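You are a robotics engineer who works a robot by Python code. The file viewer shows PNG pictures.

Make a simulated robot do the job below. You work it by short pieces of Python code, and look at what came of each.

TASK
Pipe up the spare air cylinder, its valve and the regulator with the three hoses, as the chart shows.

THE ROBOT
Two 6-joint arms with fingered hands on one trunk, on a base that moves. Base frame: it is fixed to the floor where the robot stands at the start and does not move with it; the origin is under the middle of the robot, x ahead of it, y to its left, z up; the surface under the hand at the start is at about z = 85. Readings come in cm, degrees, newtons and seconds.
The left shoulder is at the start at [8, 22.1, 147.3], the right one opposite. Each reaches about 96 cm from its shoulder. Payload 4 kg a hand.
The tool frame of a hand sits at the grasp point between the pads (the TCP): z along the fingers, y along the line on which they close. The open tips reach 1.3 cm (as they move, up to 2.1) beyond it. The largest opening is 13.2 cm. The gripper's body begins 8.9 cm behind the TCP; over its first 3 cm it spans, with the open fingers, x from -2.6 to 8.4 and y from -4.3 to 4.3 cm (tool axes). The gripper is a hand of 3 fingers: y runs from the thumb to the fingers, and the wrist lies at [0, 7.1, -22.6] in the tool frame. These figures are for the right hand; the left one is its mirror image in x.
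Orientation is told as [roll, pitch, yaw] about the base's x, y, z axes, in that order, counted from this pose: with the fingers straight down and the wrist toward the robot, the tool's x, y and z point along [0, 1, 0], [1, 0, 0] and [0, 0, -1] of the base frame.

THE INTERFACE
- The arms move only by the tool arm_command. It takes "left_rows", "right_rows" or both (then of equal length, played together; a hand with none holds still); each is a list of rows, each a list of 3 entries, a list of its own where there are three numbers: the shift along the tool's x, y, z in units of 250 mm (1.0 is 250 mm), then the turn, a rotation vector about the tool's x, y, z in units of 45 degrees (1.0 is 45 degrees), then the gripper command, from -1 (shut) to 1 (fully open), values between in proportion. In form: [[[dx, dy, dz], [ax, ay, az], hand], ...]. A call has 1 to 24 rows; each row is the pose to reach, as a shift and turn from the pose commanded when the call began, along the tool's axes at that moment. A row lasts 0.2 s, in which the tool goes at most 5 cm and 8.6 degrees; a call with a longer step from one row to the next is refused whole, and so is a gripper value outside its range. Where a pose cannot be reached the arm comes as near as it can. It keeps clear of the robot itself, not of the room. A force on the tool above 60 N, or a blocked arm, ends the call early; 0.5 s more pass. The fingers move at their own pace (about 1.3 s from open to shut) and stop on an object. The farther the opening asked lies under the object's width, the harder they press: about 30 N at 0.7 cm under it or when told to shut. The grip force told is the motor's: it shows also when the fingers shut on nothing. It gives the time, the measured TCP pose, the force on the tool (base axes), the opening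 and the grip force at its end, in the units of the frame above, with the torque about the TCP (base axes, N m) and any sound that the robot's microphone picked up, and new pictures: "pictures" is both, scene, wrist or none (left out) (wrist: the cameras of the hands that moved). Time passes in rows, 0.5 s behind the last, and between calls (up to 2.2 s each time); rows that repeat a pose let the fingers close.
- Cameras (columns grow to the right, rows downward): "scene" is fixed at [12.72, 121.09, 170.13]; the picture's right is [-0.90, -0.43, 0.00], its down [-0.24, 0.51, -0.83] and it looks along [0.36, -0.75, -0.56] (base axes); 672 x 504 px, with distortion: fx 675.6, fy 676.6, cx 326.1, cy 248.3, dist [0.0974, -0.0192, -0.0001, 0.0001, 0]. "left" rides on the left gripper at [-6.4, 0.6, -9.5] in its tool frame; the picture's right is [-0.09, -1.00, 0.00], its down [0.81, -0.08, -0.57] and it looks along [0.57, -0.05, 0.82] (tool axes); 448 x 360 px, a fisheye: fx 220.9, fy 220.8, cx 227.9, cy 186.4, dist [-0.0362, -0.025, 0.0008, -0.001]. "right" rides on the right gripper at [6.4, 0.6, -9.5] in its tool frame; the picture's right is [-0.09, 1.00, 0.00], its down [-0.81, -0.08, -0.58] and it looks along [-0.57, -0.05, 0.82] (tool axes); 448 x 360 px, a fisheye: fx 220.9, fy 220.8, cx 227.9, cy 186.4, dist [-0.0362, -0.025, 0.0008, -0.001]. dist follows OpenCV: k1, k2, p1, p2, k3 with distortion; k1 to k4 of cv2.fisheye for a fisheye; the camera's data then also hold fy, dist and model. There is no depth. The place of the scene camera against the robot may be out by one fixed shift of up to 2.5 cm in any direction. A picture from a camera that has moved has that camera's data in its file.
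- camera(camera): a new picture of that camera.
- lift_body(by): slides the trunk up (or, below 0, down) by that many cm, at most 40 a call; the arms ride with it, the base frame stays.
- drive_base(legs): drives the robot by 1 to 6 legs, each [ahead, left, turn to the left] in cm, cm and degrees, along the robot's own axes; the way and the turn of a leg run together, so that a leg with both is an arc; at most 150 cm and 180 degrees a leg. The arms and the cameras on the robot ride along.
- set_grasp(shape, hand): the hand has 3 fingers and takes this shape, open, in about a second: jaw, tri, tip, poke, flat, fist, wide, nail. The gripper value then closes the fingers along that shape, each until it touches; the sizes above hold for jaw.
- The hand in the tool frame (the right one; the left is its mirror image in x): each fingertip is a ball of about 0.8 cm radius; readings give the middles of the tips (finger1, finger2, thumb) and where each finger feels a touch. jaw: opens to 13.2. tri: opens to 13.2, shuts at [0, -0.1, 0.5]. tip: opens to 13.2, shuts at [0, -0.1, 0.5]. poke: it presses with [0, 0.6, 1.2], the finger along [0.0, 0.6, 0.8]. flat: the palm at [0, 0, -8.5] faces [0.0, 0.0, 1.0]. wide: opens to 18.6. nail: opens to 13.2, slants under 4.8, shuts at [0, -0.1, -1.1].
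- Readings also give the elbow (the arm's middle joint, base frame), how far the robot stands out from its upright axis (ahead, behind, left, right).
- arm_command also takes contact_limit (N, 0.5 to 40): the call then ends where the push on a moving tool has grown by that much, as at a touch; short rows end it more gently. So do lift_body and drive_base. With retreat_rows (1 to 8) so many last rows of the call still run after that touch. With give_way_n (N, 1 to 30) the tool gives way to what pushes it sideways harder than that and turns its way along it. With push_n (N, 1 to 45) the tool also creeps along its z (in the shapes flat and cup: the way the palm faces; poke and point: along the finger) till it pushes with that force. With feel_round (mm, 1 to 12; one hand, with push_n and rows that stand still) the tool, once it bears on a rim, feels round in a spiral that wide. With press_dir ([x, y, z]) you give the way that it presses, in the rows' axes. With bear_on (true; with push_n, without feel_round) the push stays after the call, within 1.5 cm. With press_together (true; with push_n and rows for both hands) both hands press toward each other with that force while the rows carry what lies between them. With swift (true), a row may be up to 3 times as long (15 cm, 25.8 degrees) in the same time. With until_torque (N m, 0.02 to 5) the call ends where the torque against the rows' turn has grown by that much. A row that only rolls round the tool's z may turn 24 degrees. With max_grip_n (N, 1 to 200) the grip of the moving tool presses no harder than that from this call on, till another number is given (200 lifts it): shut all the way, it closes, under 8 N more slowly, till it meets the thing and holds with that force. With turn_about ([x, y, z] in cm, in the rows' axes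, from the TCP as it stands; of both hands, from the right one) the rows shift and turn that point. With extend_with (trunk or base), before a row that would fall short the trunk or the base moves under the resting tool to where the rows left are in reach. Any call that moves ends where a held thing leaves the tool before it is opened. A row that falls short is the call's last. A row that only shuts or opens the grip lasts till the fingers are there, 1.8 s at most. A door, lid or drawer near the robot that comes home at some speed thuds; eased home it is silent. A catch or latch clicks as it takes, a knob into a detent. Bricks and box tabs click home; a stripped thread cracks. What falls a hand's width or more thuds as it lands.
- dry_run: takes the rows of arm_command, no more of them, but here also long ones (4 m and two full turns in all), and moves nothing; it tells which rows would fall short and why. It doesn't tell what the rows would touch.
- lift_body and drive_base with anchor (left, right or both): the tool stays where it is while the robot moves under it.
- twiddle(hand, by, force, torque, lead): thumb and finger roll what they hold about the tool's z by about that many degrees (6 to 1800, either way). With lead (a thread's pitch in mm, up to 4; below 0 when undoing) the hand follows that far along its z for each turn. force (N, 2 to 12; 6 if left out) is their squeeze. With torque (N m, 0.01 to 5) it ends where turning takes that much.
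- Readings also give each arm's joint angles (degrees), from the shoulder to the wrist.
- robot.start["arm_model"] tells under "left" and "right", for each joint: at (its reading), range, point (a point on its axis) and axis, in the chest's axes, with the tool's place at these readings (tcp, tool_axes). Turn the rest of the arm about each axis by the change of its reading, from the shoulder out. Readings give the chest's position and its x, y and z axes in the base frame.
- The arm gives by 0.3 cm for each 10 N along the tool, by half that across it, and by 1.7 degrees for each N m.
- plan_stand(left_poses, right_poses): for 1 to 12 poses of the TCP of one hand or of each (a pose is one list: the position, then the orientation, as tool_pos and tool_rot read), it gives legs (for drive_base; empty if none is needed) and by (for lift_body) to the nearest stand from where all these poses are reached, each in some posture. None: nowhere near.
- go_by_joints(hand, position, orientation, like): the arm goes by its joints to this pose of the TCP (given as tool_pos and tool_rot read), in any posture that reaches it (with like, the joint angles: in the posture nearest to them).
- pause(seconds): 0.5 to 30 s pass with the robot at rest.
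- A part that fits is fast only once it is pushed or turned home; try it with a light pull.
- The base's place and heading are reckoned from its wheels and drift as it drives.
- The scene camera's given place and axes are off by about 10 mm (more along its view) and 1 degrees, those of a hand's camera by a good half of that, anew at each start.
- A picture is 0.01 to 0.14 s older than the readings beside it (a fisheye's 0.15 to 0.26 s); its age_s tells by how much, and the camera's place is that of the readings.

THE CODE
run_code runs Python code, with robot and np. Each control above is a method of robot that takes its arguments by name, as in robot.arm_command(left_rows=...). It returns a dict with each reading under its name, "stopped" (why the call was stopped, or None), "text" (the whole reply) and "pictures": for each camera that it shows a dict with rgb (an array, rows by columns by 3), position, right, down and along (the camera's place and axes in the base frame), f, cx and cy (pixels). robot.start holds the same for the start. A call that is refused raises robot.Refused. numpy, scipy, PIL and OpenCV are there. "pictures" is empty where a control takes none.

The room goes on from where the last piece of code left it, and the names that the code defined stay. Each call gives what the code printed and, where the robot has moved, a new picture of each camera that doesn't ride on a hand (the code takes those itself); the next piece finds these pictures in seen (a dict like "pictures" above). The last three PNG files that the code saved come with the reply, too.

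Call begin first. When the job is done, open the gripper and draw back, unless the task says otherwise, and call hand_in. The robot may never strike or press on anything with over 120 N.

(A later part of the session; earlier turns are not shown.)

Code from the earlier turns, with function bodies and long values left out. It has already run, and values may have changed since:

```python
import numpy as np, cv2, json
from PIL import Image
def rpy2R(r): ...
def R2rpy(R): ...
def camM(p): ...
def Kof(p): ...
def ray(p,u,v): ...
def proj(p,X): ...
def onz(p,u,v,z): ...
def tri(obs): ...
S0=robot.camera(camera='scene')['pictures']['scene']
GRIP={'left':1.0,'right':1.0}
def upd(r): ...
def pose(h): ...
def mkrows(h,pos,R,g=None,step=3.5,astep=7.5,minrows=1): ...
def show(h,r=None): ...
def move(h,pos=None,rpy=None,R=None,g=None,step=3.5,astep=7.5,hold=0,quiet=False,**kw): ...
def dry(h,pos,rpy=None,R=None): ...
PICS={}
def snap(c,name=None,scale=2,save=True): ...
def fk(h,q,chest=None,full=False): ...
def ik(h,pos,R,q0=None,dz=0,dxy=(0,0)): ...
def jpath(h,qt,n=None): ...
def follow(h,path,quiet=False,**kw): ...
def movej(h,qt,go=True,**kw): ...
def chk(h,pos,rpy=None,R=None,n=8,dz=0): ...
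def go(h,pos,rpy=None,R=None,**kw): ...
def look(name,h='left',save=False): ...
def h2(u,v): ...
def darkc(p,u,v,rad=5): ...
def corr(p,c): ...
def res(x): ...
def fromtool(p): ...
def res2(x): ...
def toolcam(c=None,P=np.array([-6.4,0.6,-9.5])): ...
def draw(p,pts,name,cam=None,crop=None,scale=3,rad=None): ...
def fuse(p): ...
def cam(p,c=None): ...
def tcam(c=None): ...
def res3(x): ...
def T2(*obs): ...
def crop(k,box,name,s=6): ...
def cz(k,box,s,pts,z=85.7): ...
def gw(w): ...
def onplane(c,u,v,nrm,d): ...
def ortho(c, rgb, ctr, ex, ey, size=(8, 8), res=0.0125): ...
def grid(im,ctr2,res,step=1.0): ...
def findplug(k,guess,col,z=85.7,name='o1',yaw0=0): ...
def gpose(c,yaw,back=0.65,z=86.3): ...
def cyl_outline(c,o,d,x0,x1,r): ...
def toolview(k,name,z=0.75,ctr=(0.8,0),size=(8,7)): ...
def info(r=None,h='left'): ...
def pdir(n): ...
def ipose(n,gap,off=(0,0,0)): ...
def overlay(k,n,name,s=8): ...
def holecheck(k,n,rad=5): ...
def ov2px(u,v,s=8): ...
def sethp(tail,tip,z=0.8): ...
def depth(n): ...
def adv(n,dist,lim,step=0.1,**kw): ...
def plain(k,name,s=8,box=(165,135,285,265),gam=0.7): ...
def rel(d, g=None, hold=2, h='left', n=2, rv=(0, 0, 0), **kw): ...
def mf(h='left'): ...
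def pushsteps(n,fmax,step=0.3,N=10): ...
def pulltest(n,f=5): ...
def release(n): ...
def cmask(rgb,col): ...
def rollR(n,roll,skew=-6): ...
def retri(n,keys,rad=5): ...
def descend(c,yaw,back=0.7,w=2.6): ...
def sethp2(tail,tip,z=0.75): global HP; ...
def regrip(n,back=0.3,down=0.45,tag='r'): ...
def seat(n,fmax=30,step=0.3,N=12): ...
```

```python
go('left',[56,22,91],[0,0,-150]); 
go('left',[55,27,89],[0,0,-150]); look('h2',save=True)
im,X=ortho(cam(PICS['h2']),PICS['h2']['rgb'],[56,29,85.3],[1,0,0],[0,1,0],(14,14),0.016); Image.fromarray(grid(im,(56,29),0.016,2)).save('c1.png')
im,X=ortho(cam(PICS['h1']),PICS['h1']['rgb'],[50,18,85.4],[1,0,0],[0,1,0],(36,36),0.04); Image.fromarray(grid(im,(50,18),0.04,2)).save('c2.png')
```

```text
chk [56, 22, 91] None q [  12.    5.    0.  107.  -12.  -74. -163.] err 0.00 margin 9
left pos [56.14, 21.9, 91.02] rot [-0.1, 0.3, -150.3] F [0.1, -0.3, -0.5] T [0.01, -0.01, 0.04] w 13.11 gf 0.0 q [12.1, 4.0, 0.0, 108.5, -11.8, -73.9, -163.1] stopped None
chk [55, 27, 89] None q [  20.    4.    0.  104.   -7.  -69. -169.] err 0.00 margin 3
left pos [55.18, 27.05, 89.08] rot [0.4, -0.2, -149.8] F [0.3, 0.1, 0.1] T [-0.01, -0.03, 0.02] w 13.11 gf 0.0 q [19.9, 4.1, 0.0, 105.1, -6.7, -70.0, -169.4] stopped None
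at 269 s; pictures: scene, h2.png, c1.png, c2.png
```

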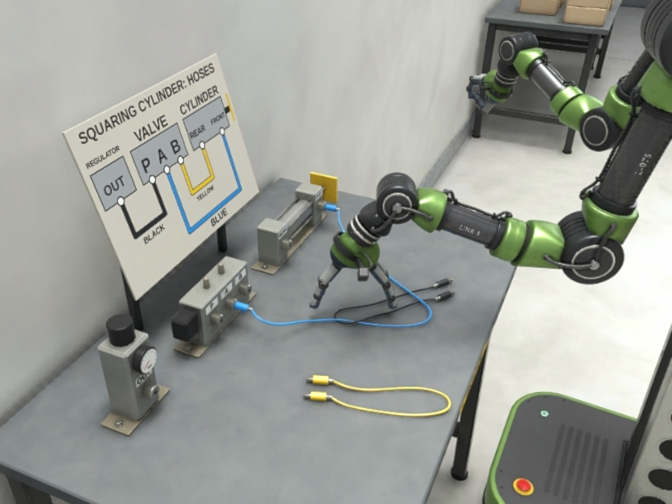

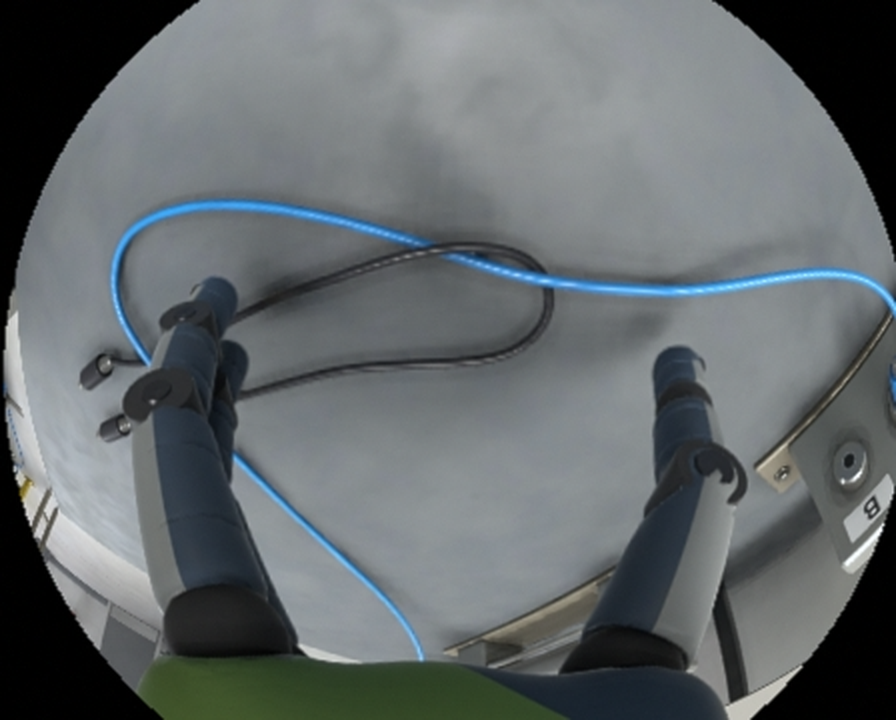

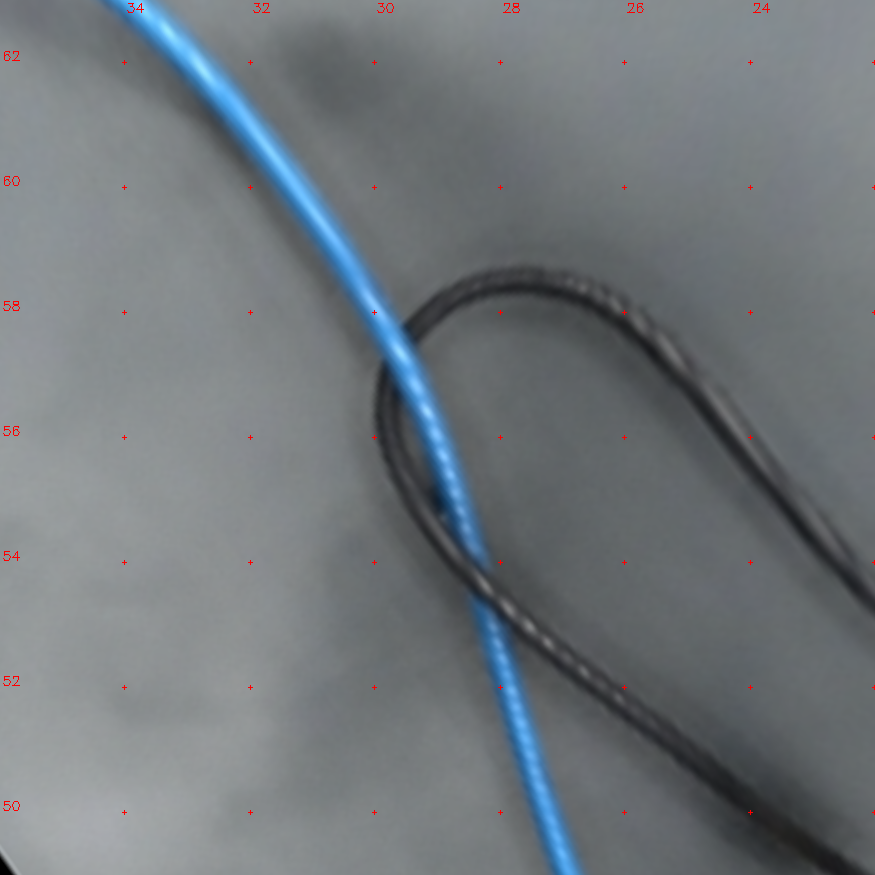

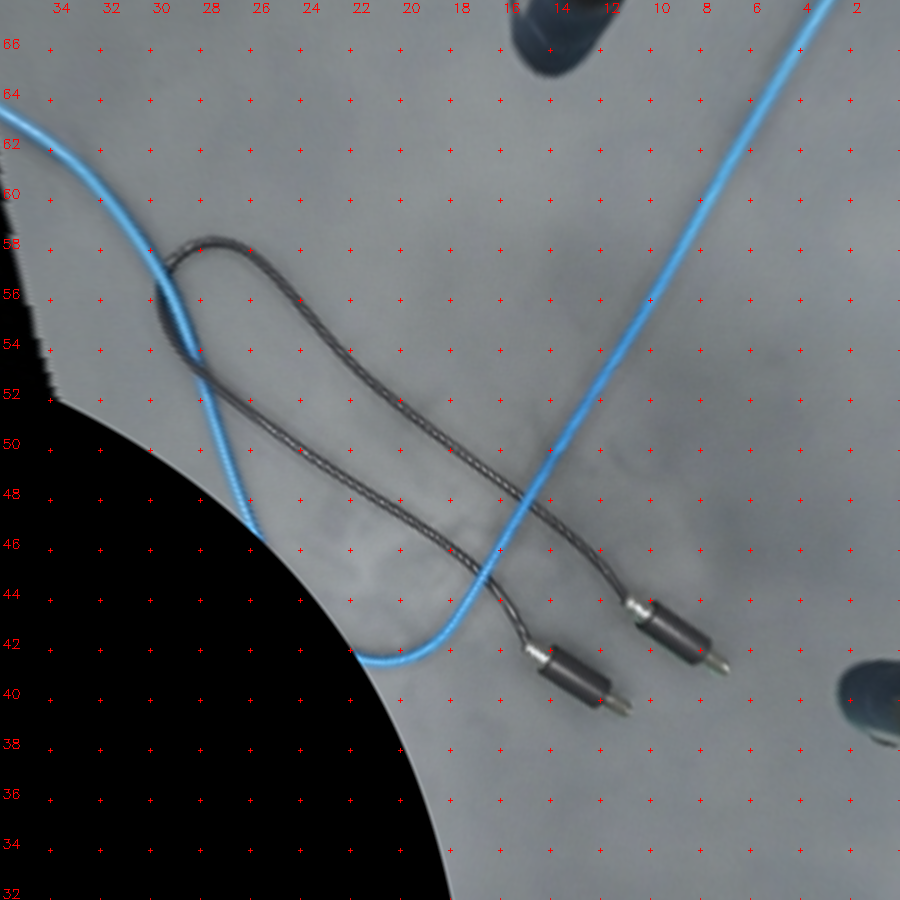

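```python
print('table left edge',onz(S0,15,466,85),onz(S0,100,503,85),'front',onz(S0,428,503,85),onz(S0,487,340,85))
for by in [0,15,25,35]:
  for yaw in [-214,-200,-185,-60,-34]:
    out=[]
    for pos in([47.5,20.3,85],[52,26,99]):
        q,e,m=ik('left',np.array(pos),rpy2R([0,0,yaw]),q0=[-20,5,0,100,-10 if yaw<-100 else -30,-70 if yaw<-100 else -110,-160 if yaw<-100 else -50],dz=6,dxy=(-3,by+11.75)); out.append((q.round(0).tolist(),round(float(e),1),round(m)))
    print(by,yaw,out)
```

```text
table left edge [84.06 80.25 85.  ] [68.27 79.97 85.  ] front [26.   59.93 85.  ] [27.12 22.17 85.  ]
0 -214 [([4.0, -6.0, 0.0, 99.0, 27.0, -62.0, -224.0], 0.0, -52), ([12.0, 4.0, 0.0, 111.0, 28.0, -86.0, -221.0], 0.0, -49)]
0 -200 [([2.0, -8.0, 0.0, 101.0, 17.0, -56.0, -206.0], 0.0, -34), ([10.0, 3.0, 0.0, 113.0, 19.0, -80.0, -207.0], 0.0, -35)]
0 -185 [([-1.0, -8.0, 0.0, 101.0, 3.0, -53.0, -184.0], 0.0, -12), ([8.0, 2.0, 0.0, 114.0, 8.0, -77.0, -191.0], 0.0, -19)]
0 -60 [([-10.0, 9.0, 0.0, 82.0, -33.0, -115.0, -58.0], 0.0, 0), ([-2.0, 17.0, 0.0, 95.0, -43.0, -127.0, -80.0], 0.0, -12)]
0 -34 [([-7.0, 12.0, 0.0, 77.0, -21.0, -125.0, -34.0], 0.0, -10), ([0.0, 20.0, 0.0, 89.0, -34.0, -139.0, -55.0], 0.0, -24)]
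15 -214 [([-20.0, -3.0, 0.0, 96.0, 11.0, -54.0, -197.0], 0.0, -25), ([-10.0, 4.0, 0.0, 111.0, 15.0, -79.0, -202.0], 0.0, -30)]
15 -200 [([-23.0, -3.0, 0.0, 96.0, -2.0, -53.0, -176.0], 0.0, -4), ([-12.0, 3.0, 0.0, 112.0, 5.0, -76.0, -187.0], 0.0, -15)]
15 -185 [([-26.0, -3.0, 0.0, 96.0, -16.0, -56.0, -154.0], 0.0, 18), ([-15.0, 3.0, 0.0, 112.0, -7.0, -76.0, -170.0], 0.0, 2)]
15 -60 [([-28.0, 17.0, 0.0, 71.0, -24.0, -121.0, -39.0], 0.0, -6), ([-19.0, 21.0, 0.0, 88.0, -37.0, -136.0, -61.0], 0.0, -21)]
15 -34 [([-24.0, 19.0, 0.0, 68.0, -8.0, -126.0, -12.0], 0.0, -11), ([-16.0, 24.0, 0.0, 85.0, -20.0, -145.0, -30.0], 0.0, -30)]
25 -214 [([-34.0, 4.0, 0.0, 88.0, 0.0, -52.0, -180.0], 0.0, -8), ([-24.0, 8.0, 0.0, 106.0, 7.0, -75.0, -190.0], 0.0, -18)]
25 -200 [([-36.0, 4.0, 0.0, 88.0, -13.0, -54.0, -160.0], 0.0, 12), ([-26.0, 8.0, 0.0, 106.0, -4.0, -75.0, -174.0], 0.0, -2)]
25 -185 [([-38.0, 5.0, 0.0, 86.0, -24.0, -59.0, -140.0], 0.0, 32), ([-28.0, 9.0, 0.0, 106.0, -15.0, -77.0, -158.0], 0.0, 14)]
25 -60 [([-37.0, 28.0, 0.0, 55.0, -17.0, -119.0, -26.0], 0.0, -4), ([-29.0, 28.0, 0.0, 78.0, -29.0, -138.0, -47.0], 0.0, -23)]
25 -34 [([-34.0, 29.0, 0.0, 52.0, -0.0, -122.0, -0.0], 0.0, -7), ([-26.0, 29.0, 0.0, 75.0, -8.0, -144.0, -13.0], 0.0, -29)]
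35 -214 [([-44.0, 14.0, 0.0, 75.0, -8.0, -50.0, -167.0], 0.0, 5), ([-35.0, 15.0, 0.0, 97.0, -1.0, -72.0, -179.0], 0.0, -7)]
35 -200 [([-46.0, 15.0, 0.0, 74.0, -20.0, -54.0, -147.0], 0.0, 25), ([-37.0, 16.0, 0.0, 96.0, -11.0, -74.0, -163.0], 0.0, 9)]
35 -185 [([-48.0, 17.0, 0.0, 71.0, -30.0, -60.0, -129.0], 0.0, 43), ([-39.0, 17.0, 0.0, 94.0, -22.0, -78.0, -148.0], 0.0, 24)]
35 -60 [([-45.0, 51.0, 0.0, 12.0, -10.0, -101.0, -14.0], 0.3, 10), ([-38.0, 38.0, 0.0, 61.0, -20.0, -135.0, -32.0], 0.0, -20)]
35 -34 [([-42.0, 51.0, 0.0, 12.0, 5.0, -102.0, 7.0], 0.4, 10), ([-35.0, 39.0, 0.0, 59.0, 1.0, -138.0, 1.0], 0.0, -23)]
at 269 s; pictures: none, as the robot has not moved
```

```python
go('left',[54,16,97],[0,0,-140])
r=upd(robot.lift_body(by=6)); print(r['chest position'])
move('right',g=1,quiet=True); r=upd(robot.set_grasp(shape='jaw',hand='right'))
movej('right',[50,12,0,100,0,-95,0])
r=upd(robot.drive_base(legs=[[-2,42,0]])); print(r['robot x, y, heading'],r['stopped']); show('left'); show('right')
look('i0',save=True)
```

```text
chk [54, 16, 97] None q [   2.    5.    0.  118.  -23.  -89. -149.] err 0.00 margin 6
left pos [53.77, 15.97, 96.98] rot [0.0, 0.3, -140.0] F [0.1, 0.6, 0.1] T [-0.02, 0.03, -0.01] w 13.11 gf 0.0 q [2.2, 3.8, 0.0, 119.3, -23.3, -89.5, -149.0] stopped None
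[3.4, -12.0, 147.32]
right pos [49.81, -80.04, 102.31] rot [-0.2, -56.9, -49.9] F [-0.3, -1.3, -0.7] T [0.01, -0.02, -0.01] w 13.16 gf 0.1 q [49.8, 12.3, 0.0, 99.6, -0.1, -94.8, 0.0] stopped None
[1.45, 29.34, -0.3] None
left pos [51.79, 56.96, 103.04] rot [-0.2, 0.3, -140.0] F [0.0, 0.2, -0.8] T [0.02, -0.04, 0.01] w 13.11 gf 0.0 q [2.1, 3.8, 0.0, 119.3, -23.4, -89.4, -149.0] stopped None
right pos [47.87, -38.96, 102.19] rot [-0.2, -56.9, -49.8] F [0.1, -0.2, 0.0] T [-0.03, -0.01, 0.02] w 13.16 gf 0.0 q [49.8, 12.3, 0.0, 99.7, -0.2, -94.8, 0.1] stopped None
at 281 s; pictures: scene, i0.png
```

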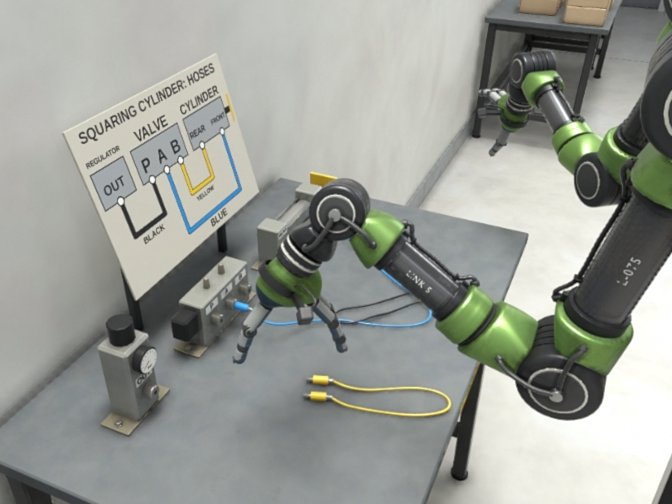

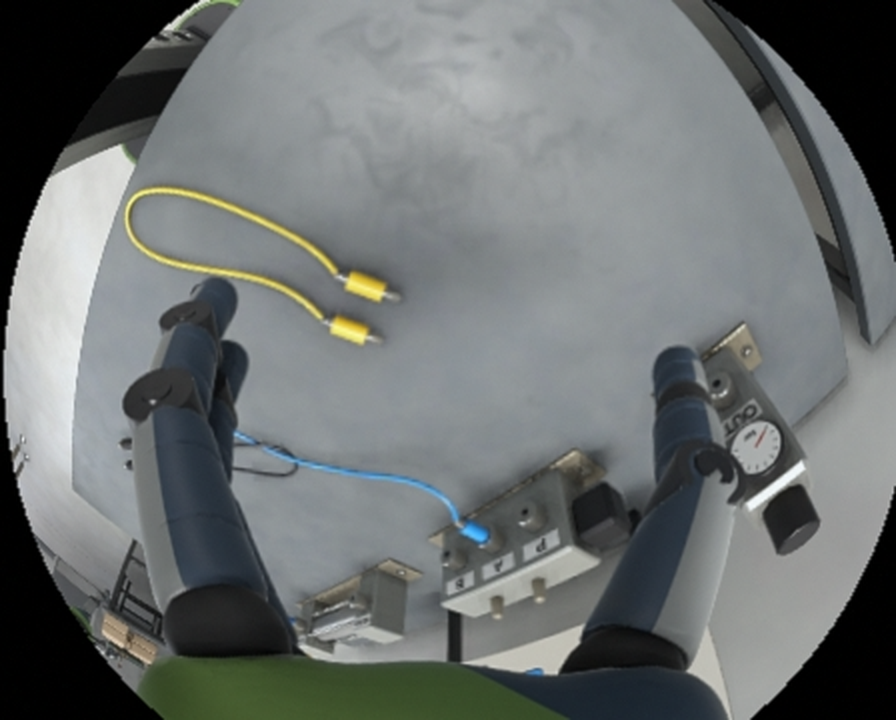

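```python
r=upd(robot.set_grasp(shape='nail',hand='left')); GRIP['left']=gw(4)
go('left',[50,35,96],[0,0,-170])
go('left',[47.5,20.3,89],[0,0,-203]); look('i1',save=True)
def top(k,ctr,size,z=85.2,name='c1',step=1):
    res=size/900
    im,X=ortho(cam(PICS[k]),PICS[k]['rgb'],[ctr[0],ctr[1],z],[1,0,0],[0,1,0],(size,size),res)
    im=np.clip(255*(im/255.)**0.8,0,255).astype(np.uint8); Image.fromarray(grid(im,ctr,res,step)).save(name+'.png')
top('i1',(47,19),20)
```

```text
chk [50, 35, 96] None q [ -27.    2.    0.  109.  -23.  -78. -145.] err 0.00 margin 24
left pos [49.92, 34.95, 95.97] rot [-0.2, 0.1, -169.8] F [0.5, -0.3, -0.2] T [0.02, -0.05, -0.04] w 3.98 gf 0.1 q [-27.6, 1.3, 0.0, 109.7, -24.0, -78.3, -144.2] stopped None
chk [47.5, 20.3, 89] None q [ -41.    7.    0.   91.  -13.  -60. -159.] err 0.00 margin 13
left pos [47.44, 20.25, 89.11] rot [0.1, 0.0, 156.9] F [0.2, 0.3, -0.7] T [0.02, 0.01, 0.03] w 4.0 gf 0.1 q [-41.6, 6.4, 0.0, 92.0, -13.6, -60.4, -158.7] stopped None
at 286 s; pictures: scene, i1.png, c1.png
```

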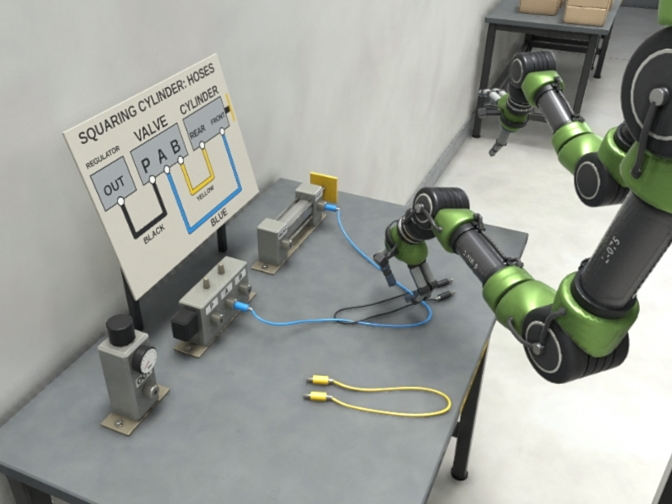

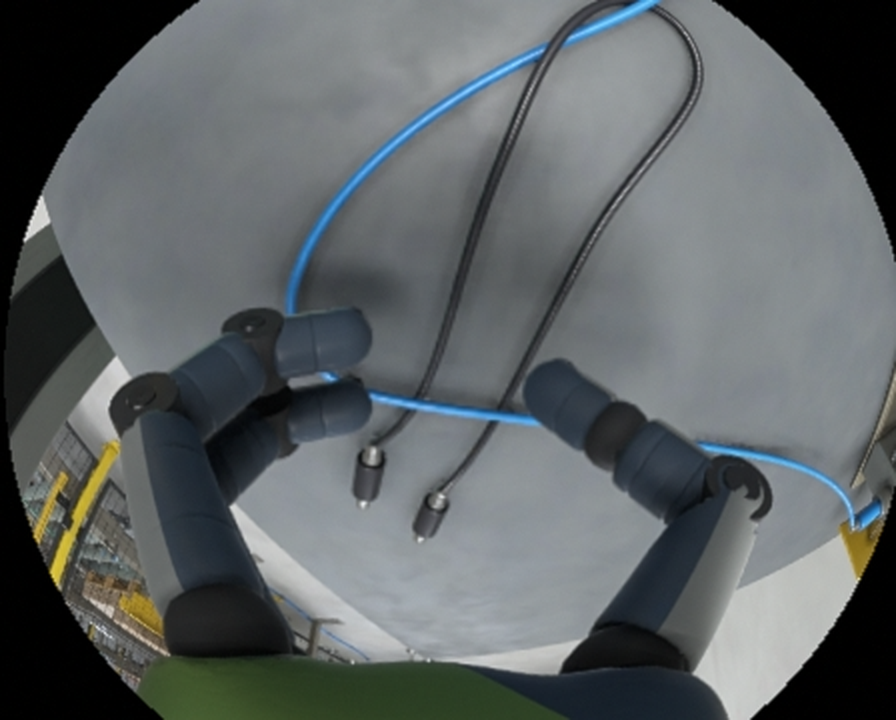

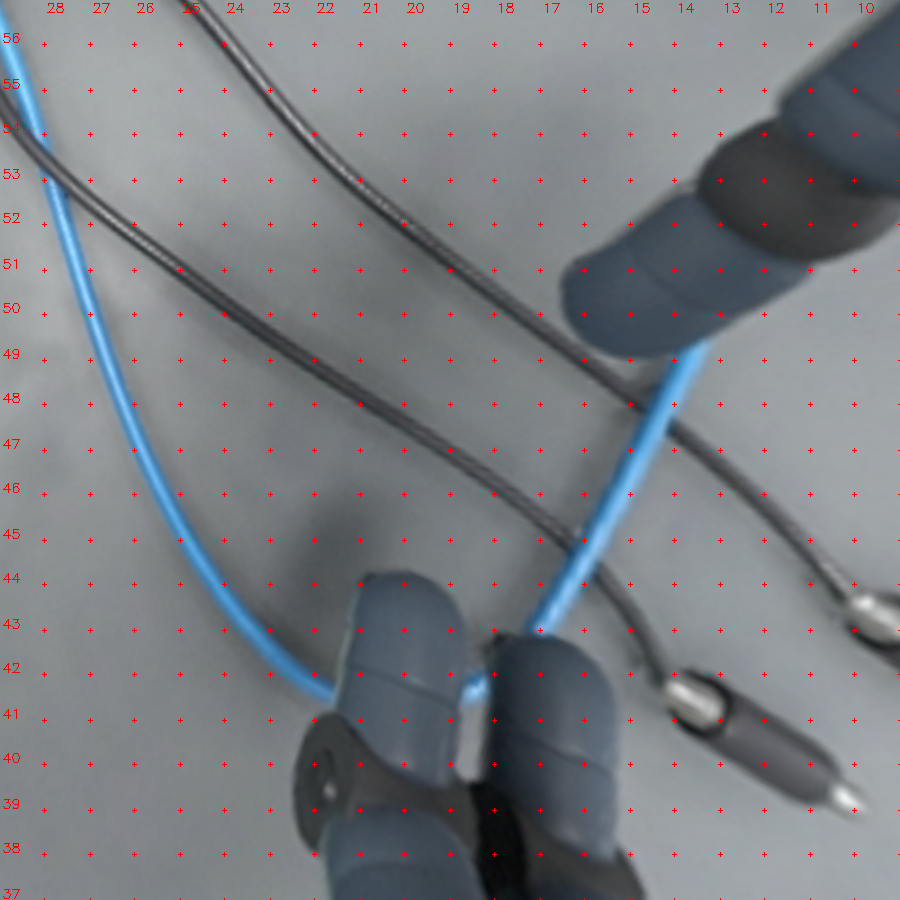

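```python
move('left',g=gw(1.8),hold=2,quiet=True)
go('left',[47.2,19.8,86.2],[0,0,-209],step=1.5)
move('left',[47.2,19.8,84.3],step=0.15,contact_limit=3); info()
look('i2'); plain('i2','c1',s=5,box=(130,110,330,280))
r=rel([0,0,0],g=-1,hold=5,max_grip_n=5,push_n=3)
look('i3'); plain('i3','c2',s=5,box=(130,110,330,280))
p,R=pose('left'); move('left',p+[0,0,2],step=0.6); info()
look('i4',save=True)
```

```text
chk [47.2, 19.8, 86.2] None q [ -41.    7.    0.   86.   -9.  -54. -165.] err 0.00 margin 7
left pos [47.31, 19.84, 86.08] rot [0.1, -0.1, 151.0] F [0.3, -0.4, -1.1] T [-0.02, 0.0, -0.03] w 1.87 gf 0.1 q [-41.3, 6.5, 0.0, 87.1, -9.6, -54.6, -164.8] stopped None
left pos [47.21, 19.75, 84.93] rot [0.1, 0.0, 151.0] F [-0.1, 0.4, 0.8] T [-0.01, -0.02, 0.0] w 1.74 gf 0.0 q [-41.4, 6.7, 0.0, 84.8, -10.0, -52.4, -164.2] stopped stopped in row 12 (left hand): the force on the tool changed by as much as was asked; the commanded pose now lies on the row's line, as far along as the tool got
{'left_gripper_width': 1.74, 'left_grip_force': 0.0, 'left_fingertips': [[-1.11, 1.77, -1.09], [1.26, 1.71, -1.16], [-0.05, -1.69, -1.26]], 'left_touch': [None, None, [-0.09, -1.58, -0.07]]} ["stopped in row 12 (left hand): the force on the tool changed by as much as was asked; the commanded pose now lies on the row's line, as far along as the tool got"]
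left pos [47.2, 19.76, 84.94] rot [0.1, -0.1, 151.0] F [1.0, 1.9, 3.8] T [0.02, -0.02, 0.0] w 0.0 gf 4.7 q [-41.4, 6.7, 0.0, 84.8, -10.0, -52.5, -164.2] stopped None
{'left_mean force': [0.29, 0.09, 2.99], 'left_gripper_width': 0.0, 'left_grip_force': 4.7, 'left_fingertips': [[-1.14, 0.44, -0.97], [1.17, 0.56, -1.05], [0.0, -0.5, -1.18]], 'left_touch': [None, None, [-0.06, -0.06, -0.61]]} []
left pos [47.31, 19.78, 86.72] rot [0.1, -0.1, 151.1] F [-0.9, 0.5, -0.4] T [0.0, 0.01, 0.0] w 0.0 gf 4.9 q [-41.5, 6.4, 0.0, 88.2, -9.7, -55.6, -164.7] stopped None
{'left_gripper_width': 0.0, 'left_grip_force': 4.9, 'left_fingertips': [[-1.14, 0.44, -0.97], [1.17, 0.56, -1.05], [0.06, -0.46, -1.02]]} []
at 297 s; pictures: scene, c1.png, c2.png, i4.png
```

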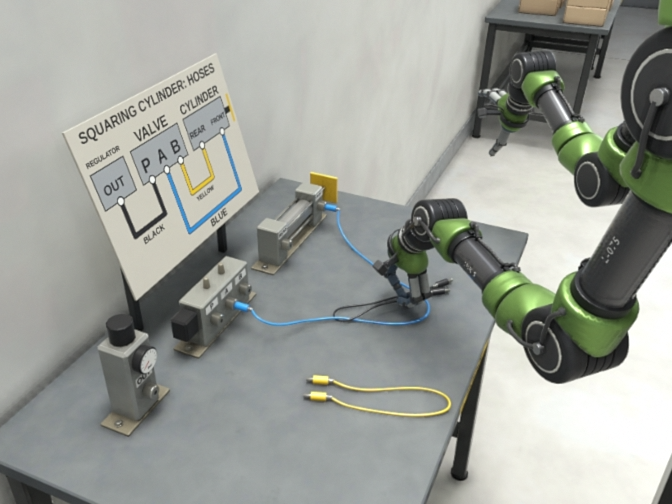

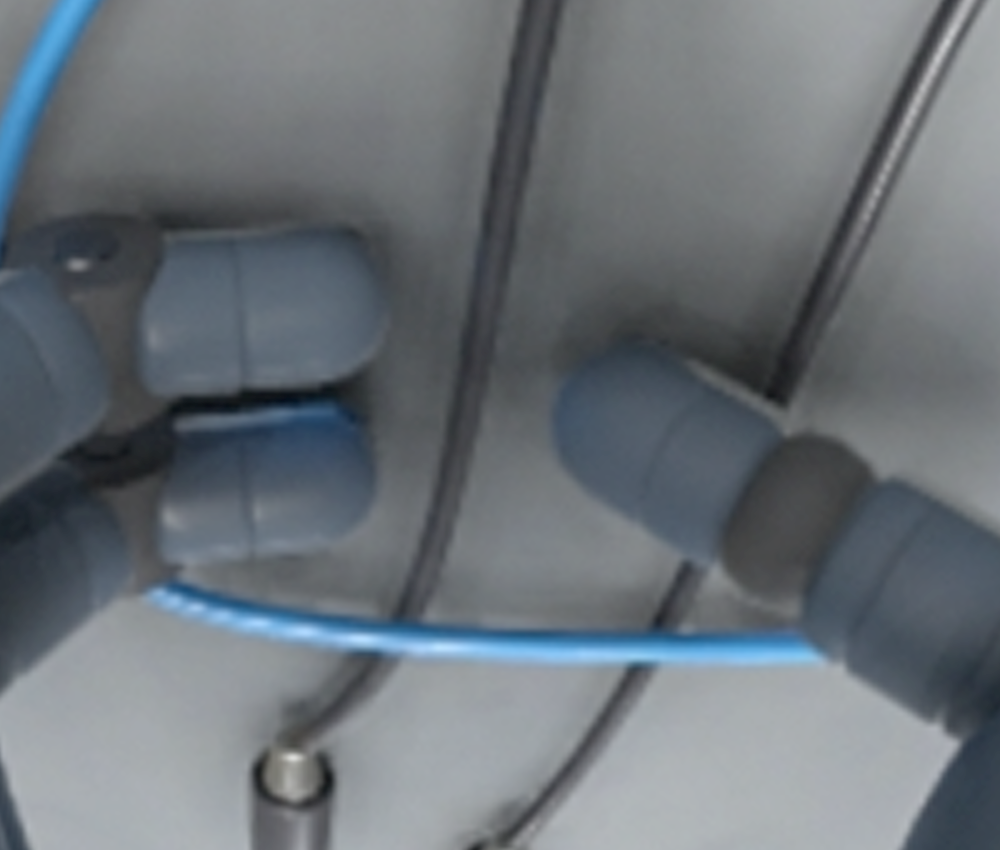

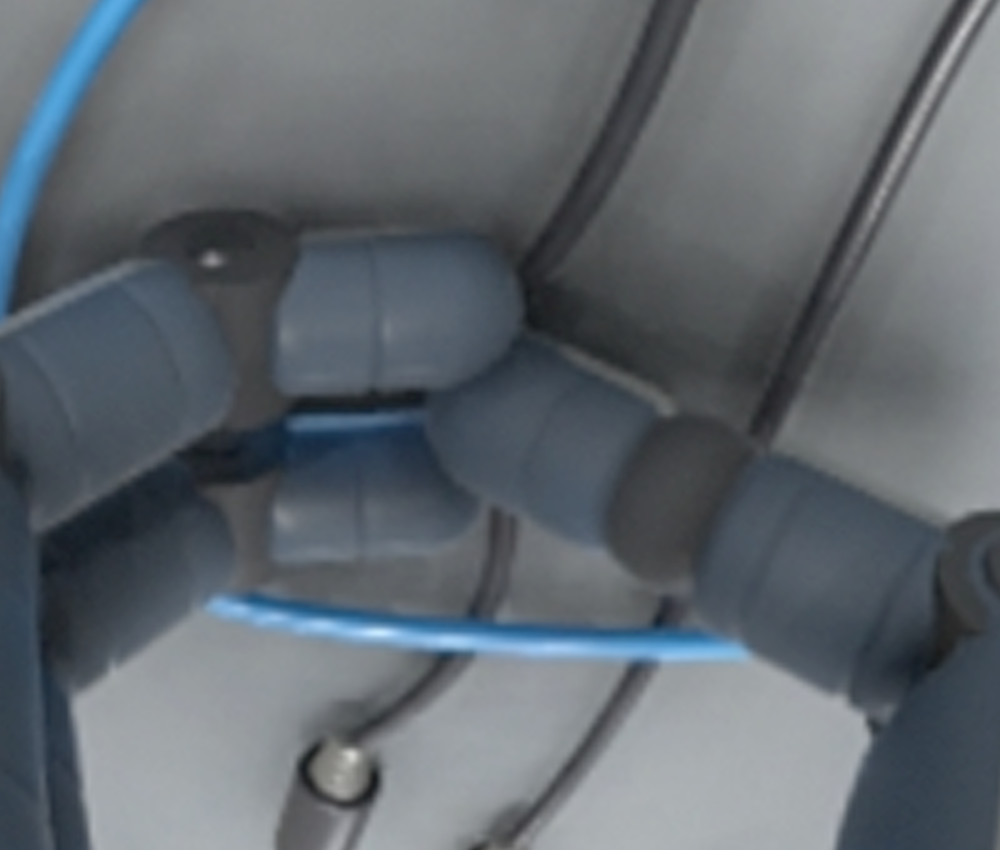

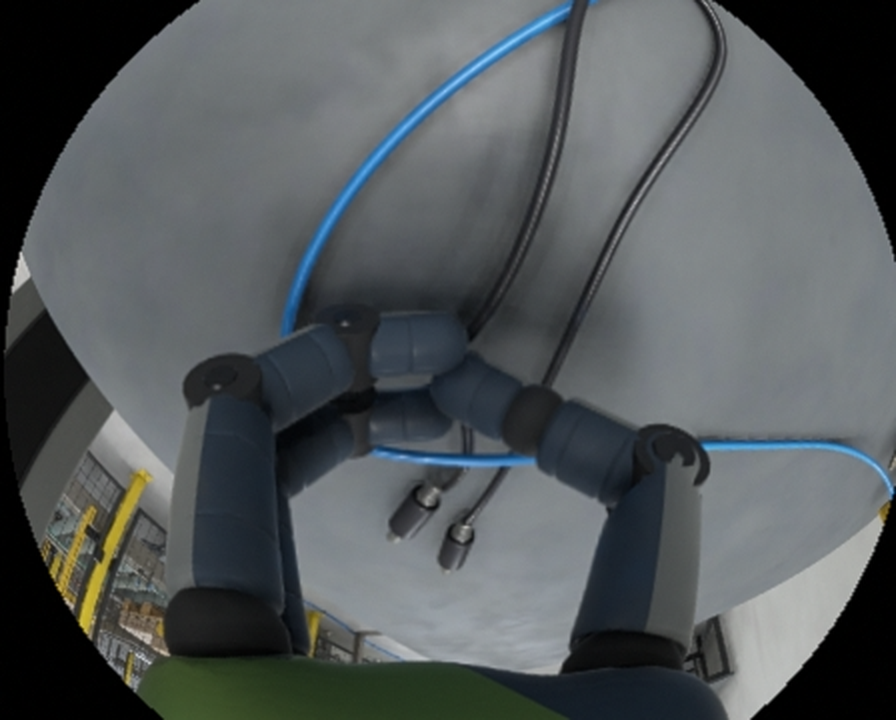

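```python
go('left',[48,21,90.5],[0,0,-200],step=0.7,max_grip_n=8); info(); look('i5',save=True)
go('left',[49.5,23,94],[0,0,-192],step=0.7); info(); look('i6',save=True)
```

```text
chk [48, 21, 90.5] None q [ -40.    7.    0.   93.  -14.  -63. -157.] err 0.00 margin 8
left pos [47.89, 20.91, 90.4] rot [-0.3, -0.1, 159.7] F [0.6, -0.8, -0.5] T [0.0, 0.0, -0.01] w 0.0 gf 7.6 q [-41.1, 6.7, 0.0, 94.1, -15.0, -63.5, -156.9] stopped None
{'left_gripper_width': 0.0, 'left_grip_force': 7.6, 'left_fingertips': [[-1.14, 0.44, -0.97], [1.15, 0.47, -1.02], [0.06, -0.46, -1.02]]} []
chk [49.5, 23, 94] None q [ -38.    8.    0.   98.  -18.  -70. -153.] err 0.00 margin 15
left pos [49.48, 23.08, 94.06] rot [0.0, 0.0, 167.9] F [0.3, 0.5, -0.4] T [0.01, -0.03, 0.01] w 0.0 gf 7.7 q [-38.8, 7.7, 0.0, 98.9, -17.8, -70.5, -152.8] stopped None
{'left_gripper_width': 0.0, 'left_grip_force': 7.7, 'left_fingertips': [[-1.14, 0.44, -0.97], [1.15, 0.47, -1.02], [0.06, -0.46, -1.02]]} []
at 302 s; pictures: scene, i5.png, i6.png
```

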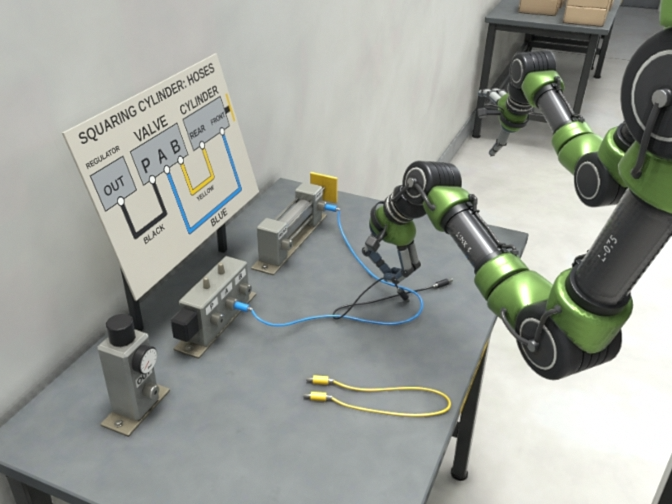

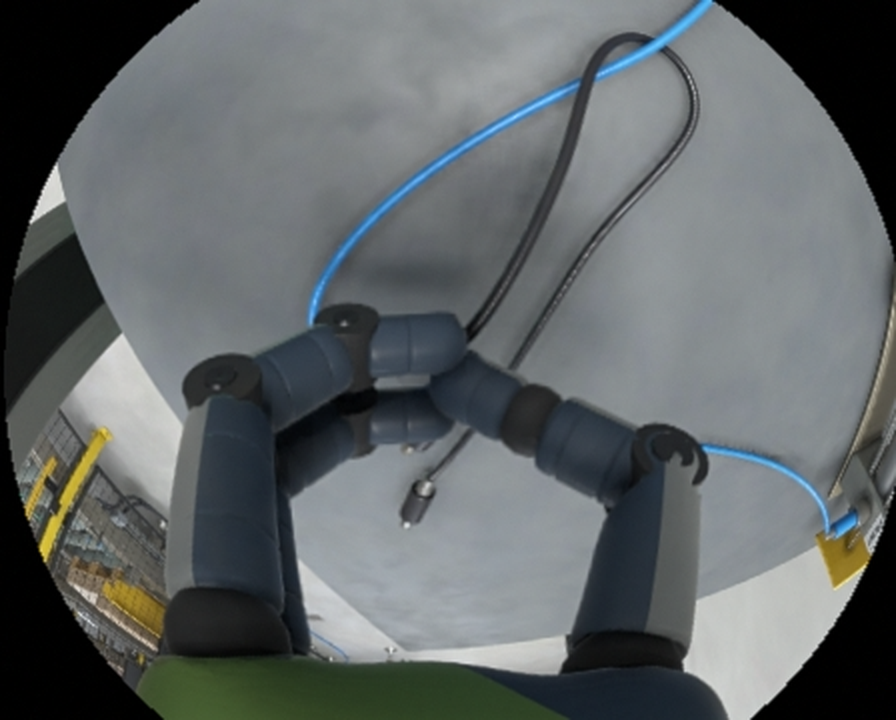

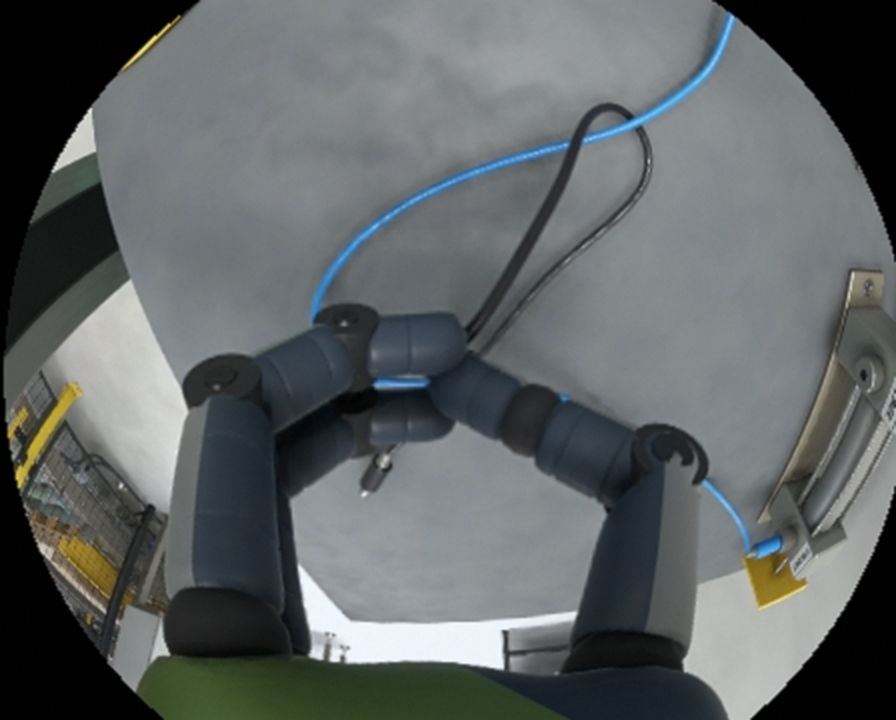

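```python
snap('scene','s1',save=False); crop('s1',(320,240,470,345),'c1',6)
go('left',[51,25,98],[0,0,-186],step=0.7); info(); look('i7',save=True)
snap('scene','s2',save=False); crop('s2',(320,220,470,345),'c2',6)
```

```text
chk [51, 25, 98] None q [ -36.   10.    0.  102.  -19.  -77. -152.] err 0.00 margin 19
left pos [50.91, 25.05, 98.04] rot [0.4, 0.0, 174.0] F [-0.6, -1.0, -0.2] T [-0.01, -0.03, 0.02] w 0.0 gf 7.3 q [-36.1, 9.4, 0.0, 103.5, -19.1, -77.4, -151.5] stopped None
{'left_gripper_width': 0.0, 'left_grip_force': 7.3, 'left_fingertips': [[-1.14, 0.44, -0.97], [1.15, 0.47, -1.02], [0.06, -0.46, -1.02]]} []
at 305 s; pictures: scene, c1.png, i7.png, c2.png
```

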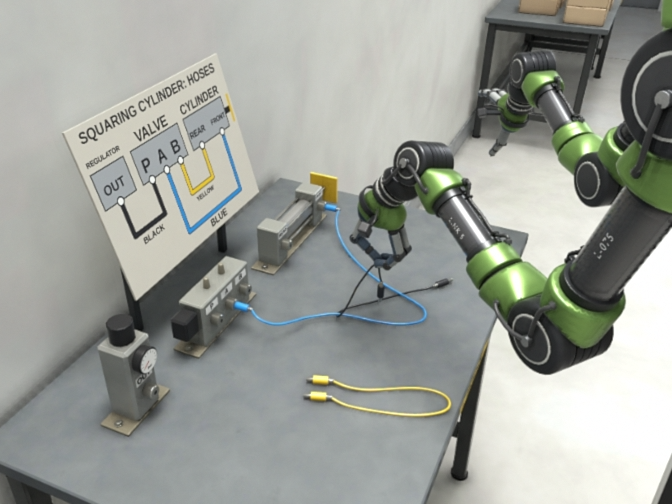

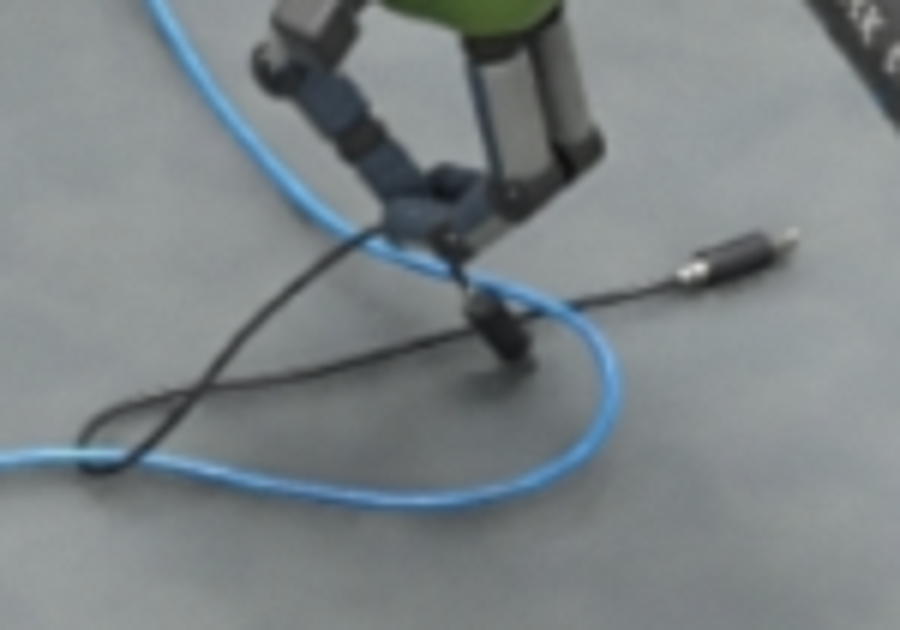

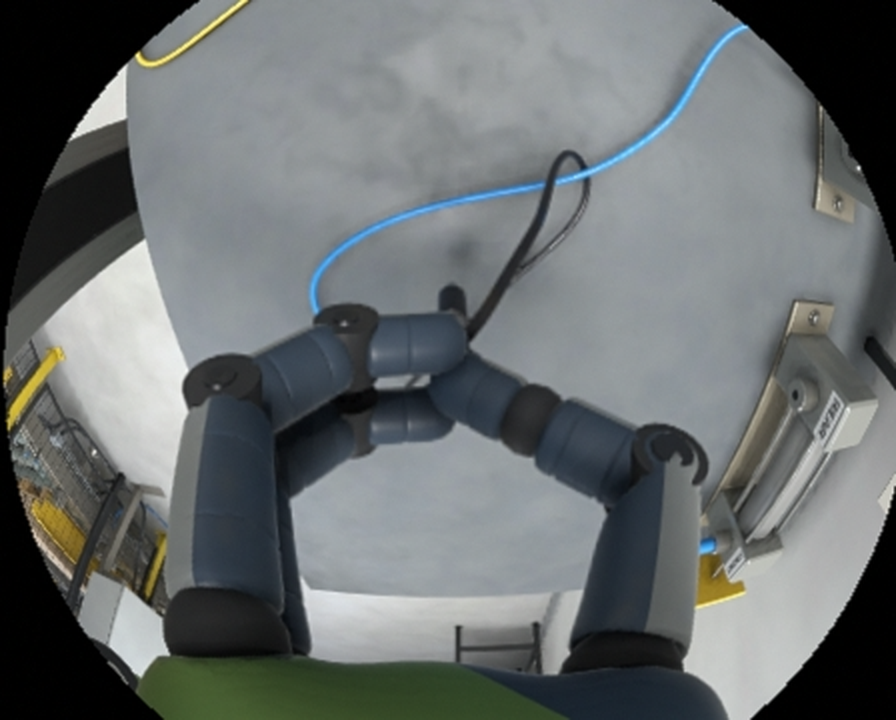

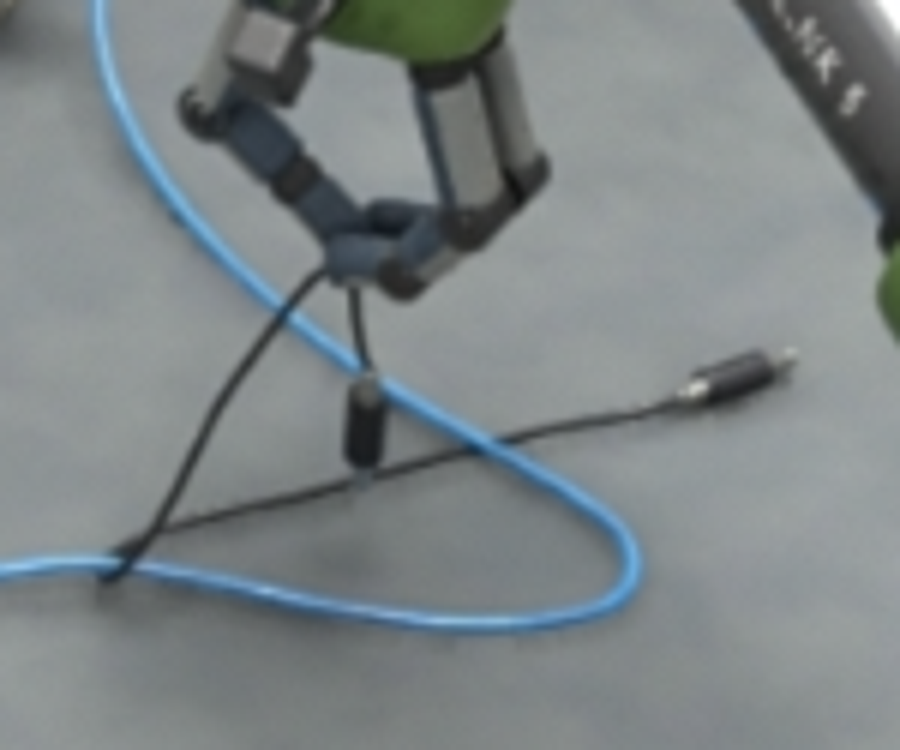

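```python
go('left',[51,32,99],[0,0,-180],step=0.8,quiet=True)
go('left',[44,33,99],[0,0,-178],step=0.8,quiet=True)
go('left',[39,28,98.5],[0,0,-180],step=0.8); look('i8',save=True)
snap('scene','s2',save=False); crop('s2',(330,240,500,380),'c2',6)
```

```text
chk [51, 32, 99] None q [ -29.    6.    0.  110.  -18.  -79. -154.] err 0.00 margin 18
chk [44, 33, 99] None q [ -33.   -4.    0.  120.  -22.  -83. -149.] err 0.00 margin 19
chk [39, 28, 98.5] None q [ -45.   -5.    0.  121.  -27.  -86. -140.] err 0.00 margin 24
left pos [38.96, 28.0, 98.51] rot [0.1, 0.0, -179.8] F [0.2, -0.4, -0.9] T [0.03, -0.01, 0.01] w 0.0 gf 8.2 q [-45.8, -5.8, 0.0, 121.8, -27.6, -86.1, -139.4] stopped None
at 314 s; pictures: scene, i8.png, c2.png
```

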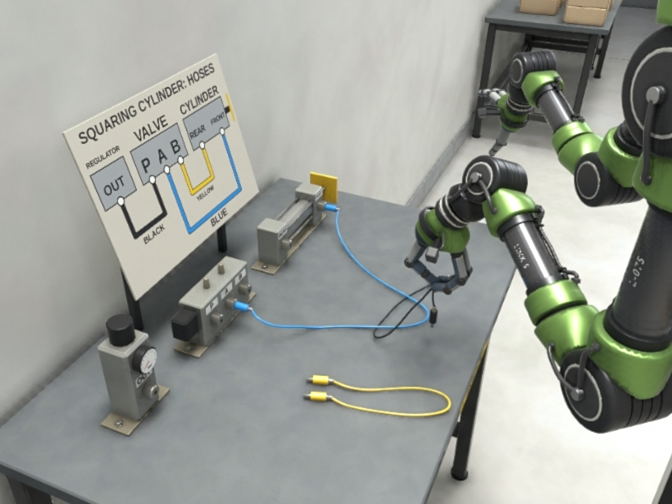

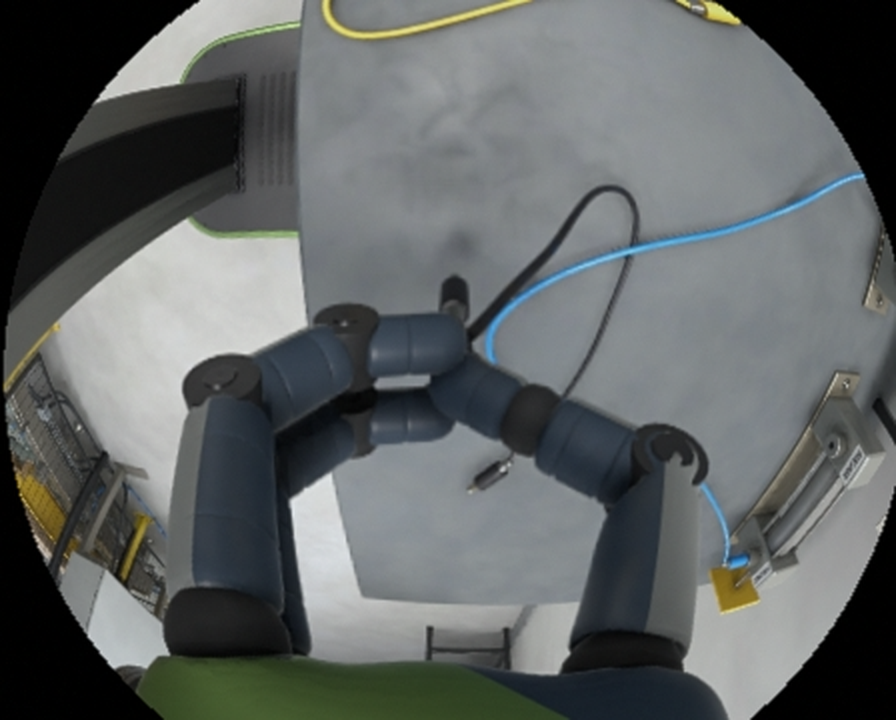

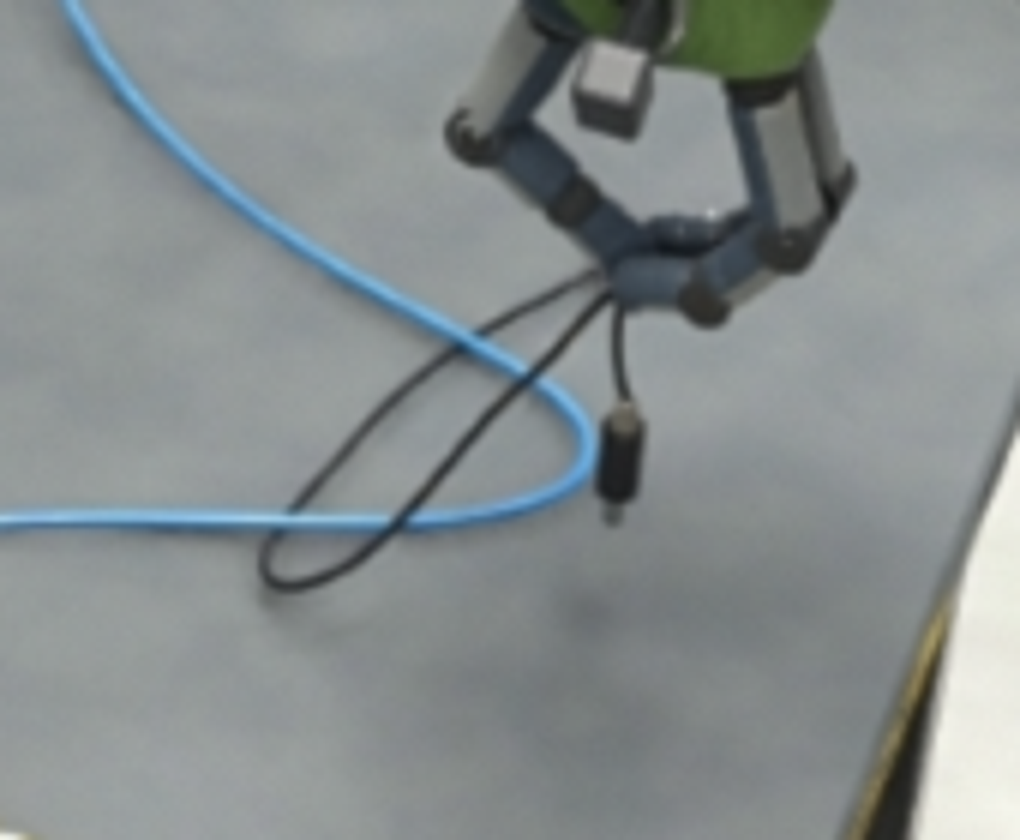

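```python
go('left',[37.5,26.5,97.5],[0,0,-180],step=0.5,quiet=True)
u=np.array([0.22,0.975]); Rr=rpy2R([0,0,-180])
path=[(np.r_[np.array([37.5,26.5])+u*11.5*np.sin(t),85.9+10.6*np.cos(t)],Rr) for t in np.linspace(0,np.pi/2,24)]
chk('left',path[-1][0],R=Rr)
follow('left',path); look('i9',save=True)
```

```text
chk [37.5, 26.5, 97.5] None q [ -49.   -6.    0.  120.  -29.  -86. -136.] err 0.00 margin 26
chk [40.03 37.71 85.9 ] None q [ -29.  -16.    0.  109.  -21.  -59. -145.] err 0.00 margin 27
left pos [40.04, 37.7, 86.11] rot [-0.1, -0.1, 179.7] F [-1.0, 0.1, -0.1] T [0.0, -0.01, 0.01] w 0.0 gf 8.4 q [-29.7, -16.6, 0.0, 110.4, -21.4, -59.6, -145.4] stopped None
at 321 s; pictures: scene, i9.png
```

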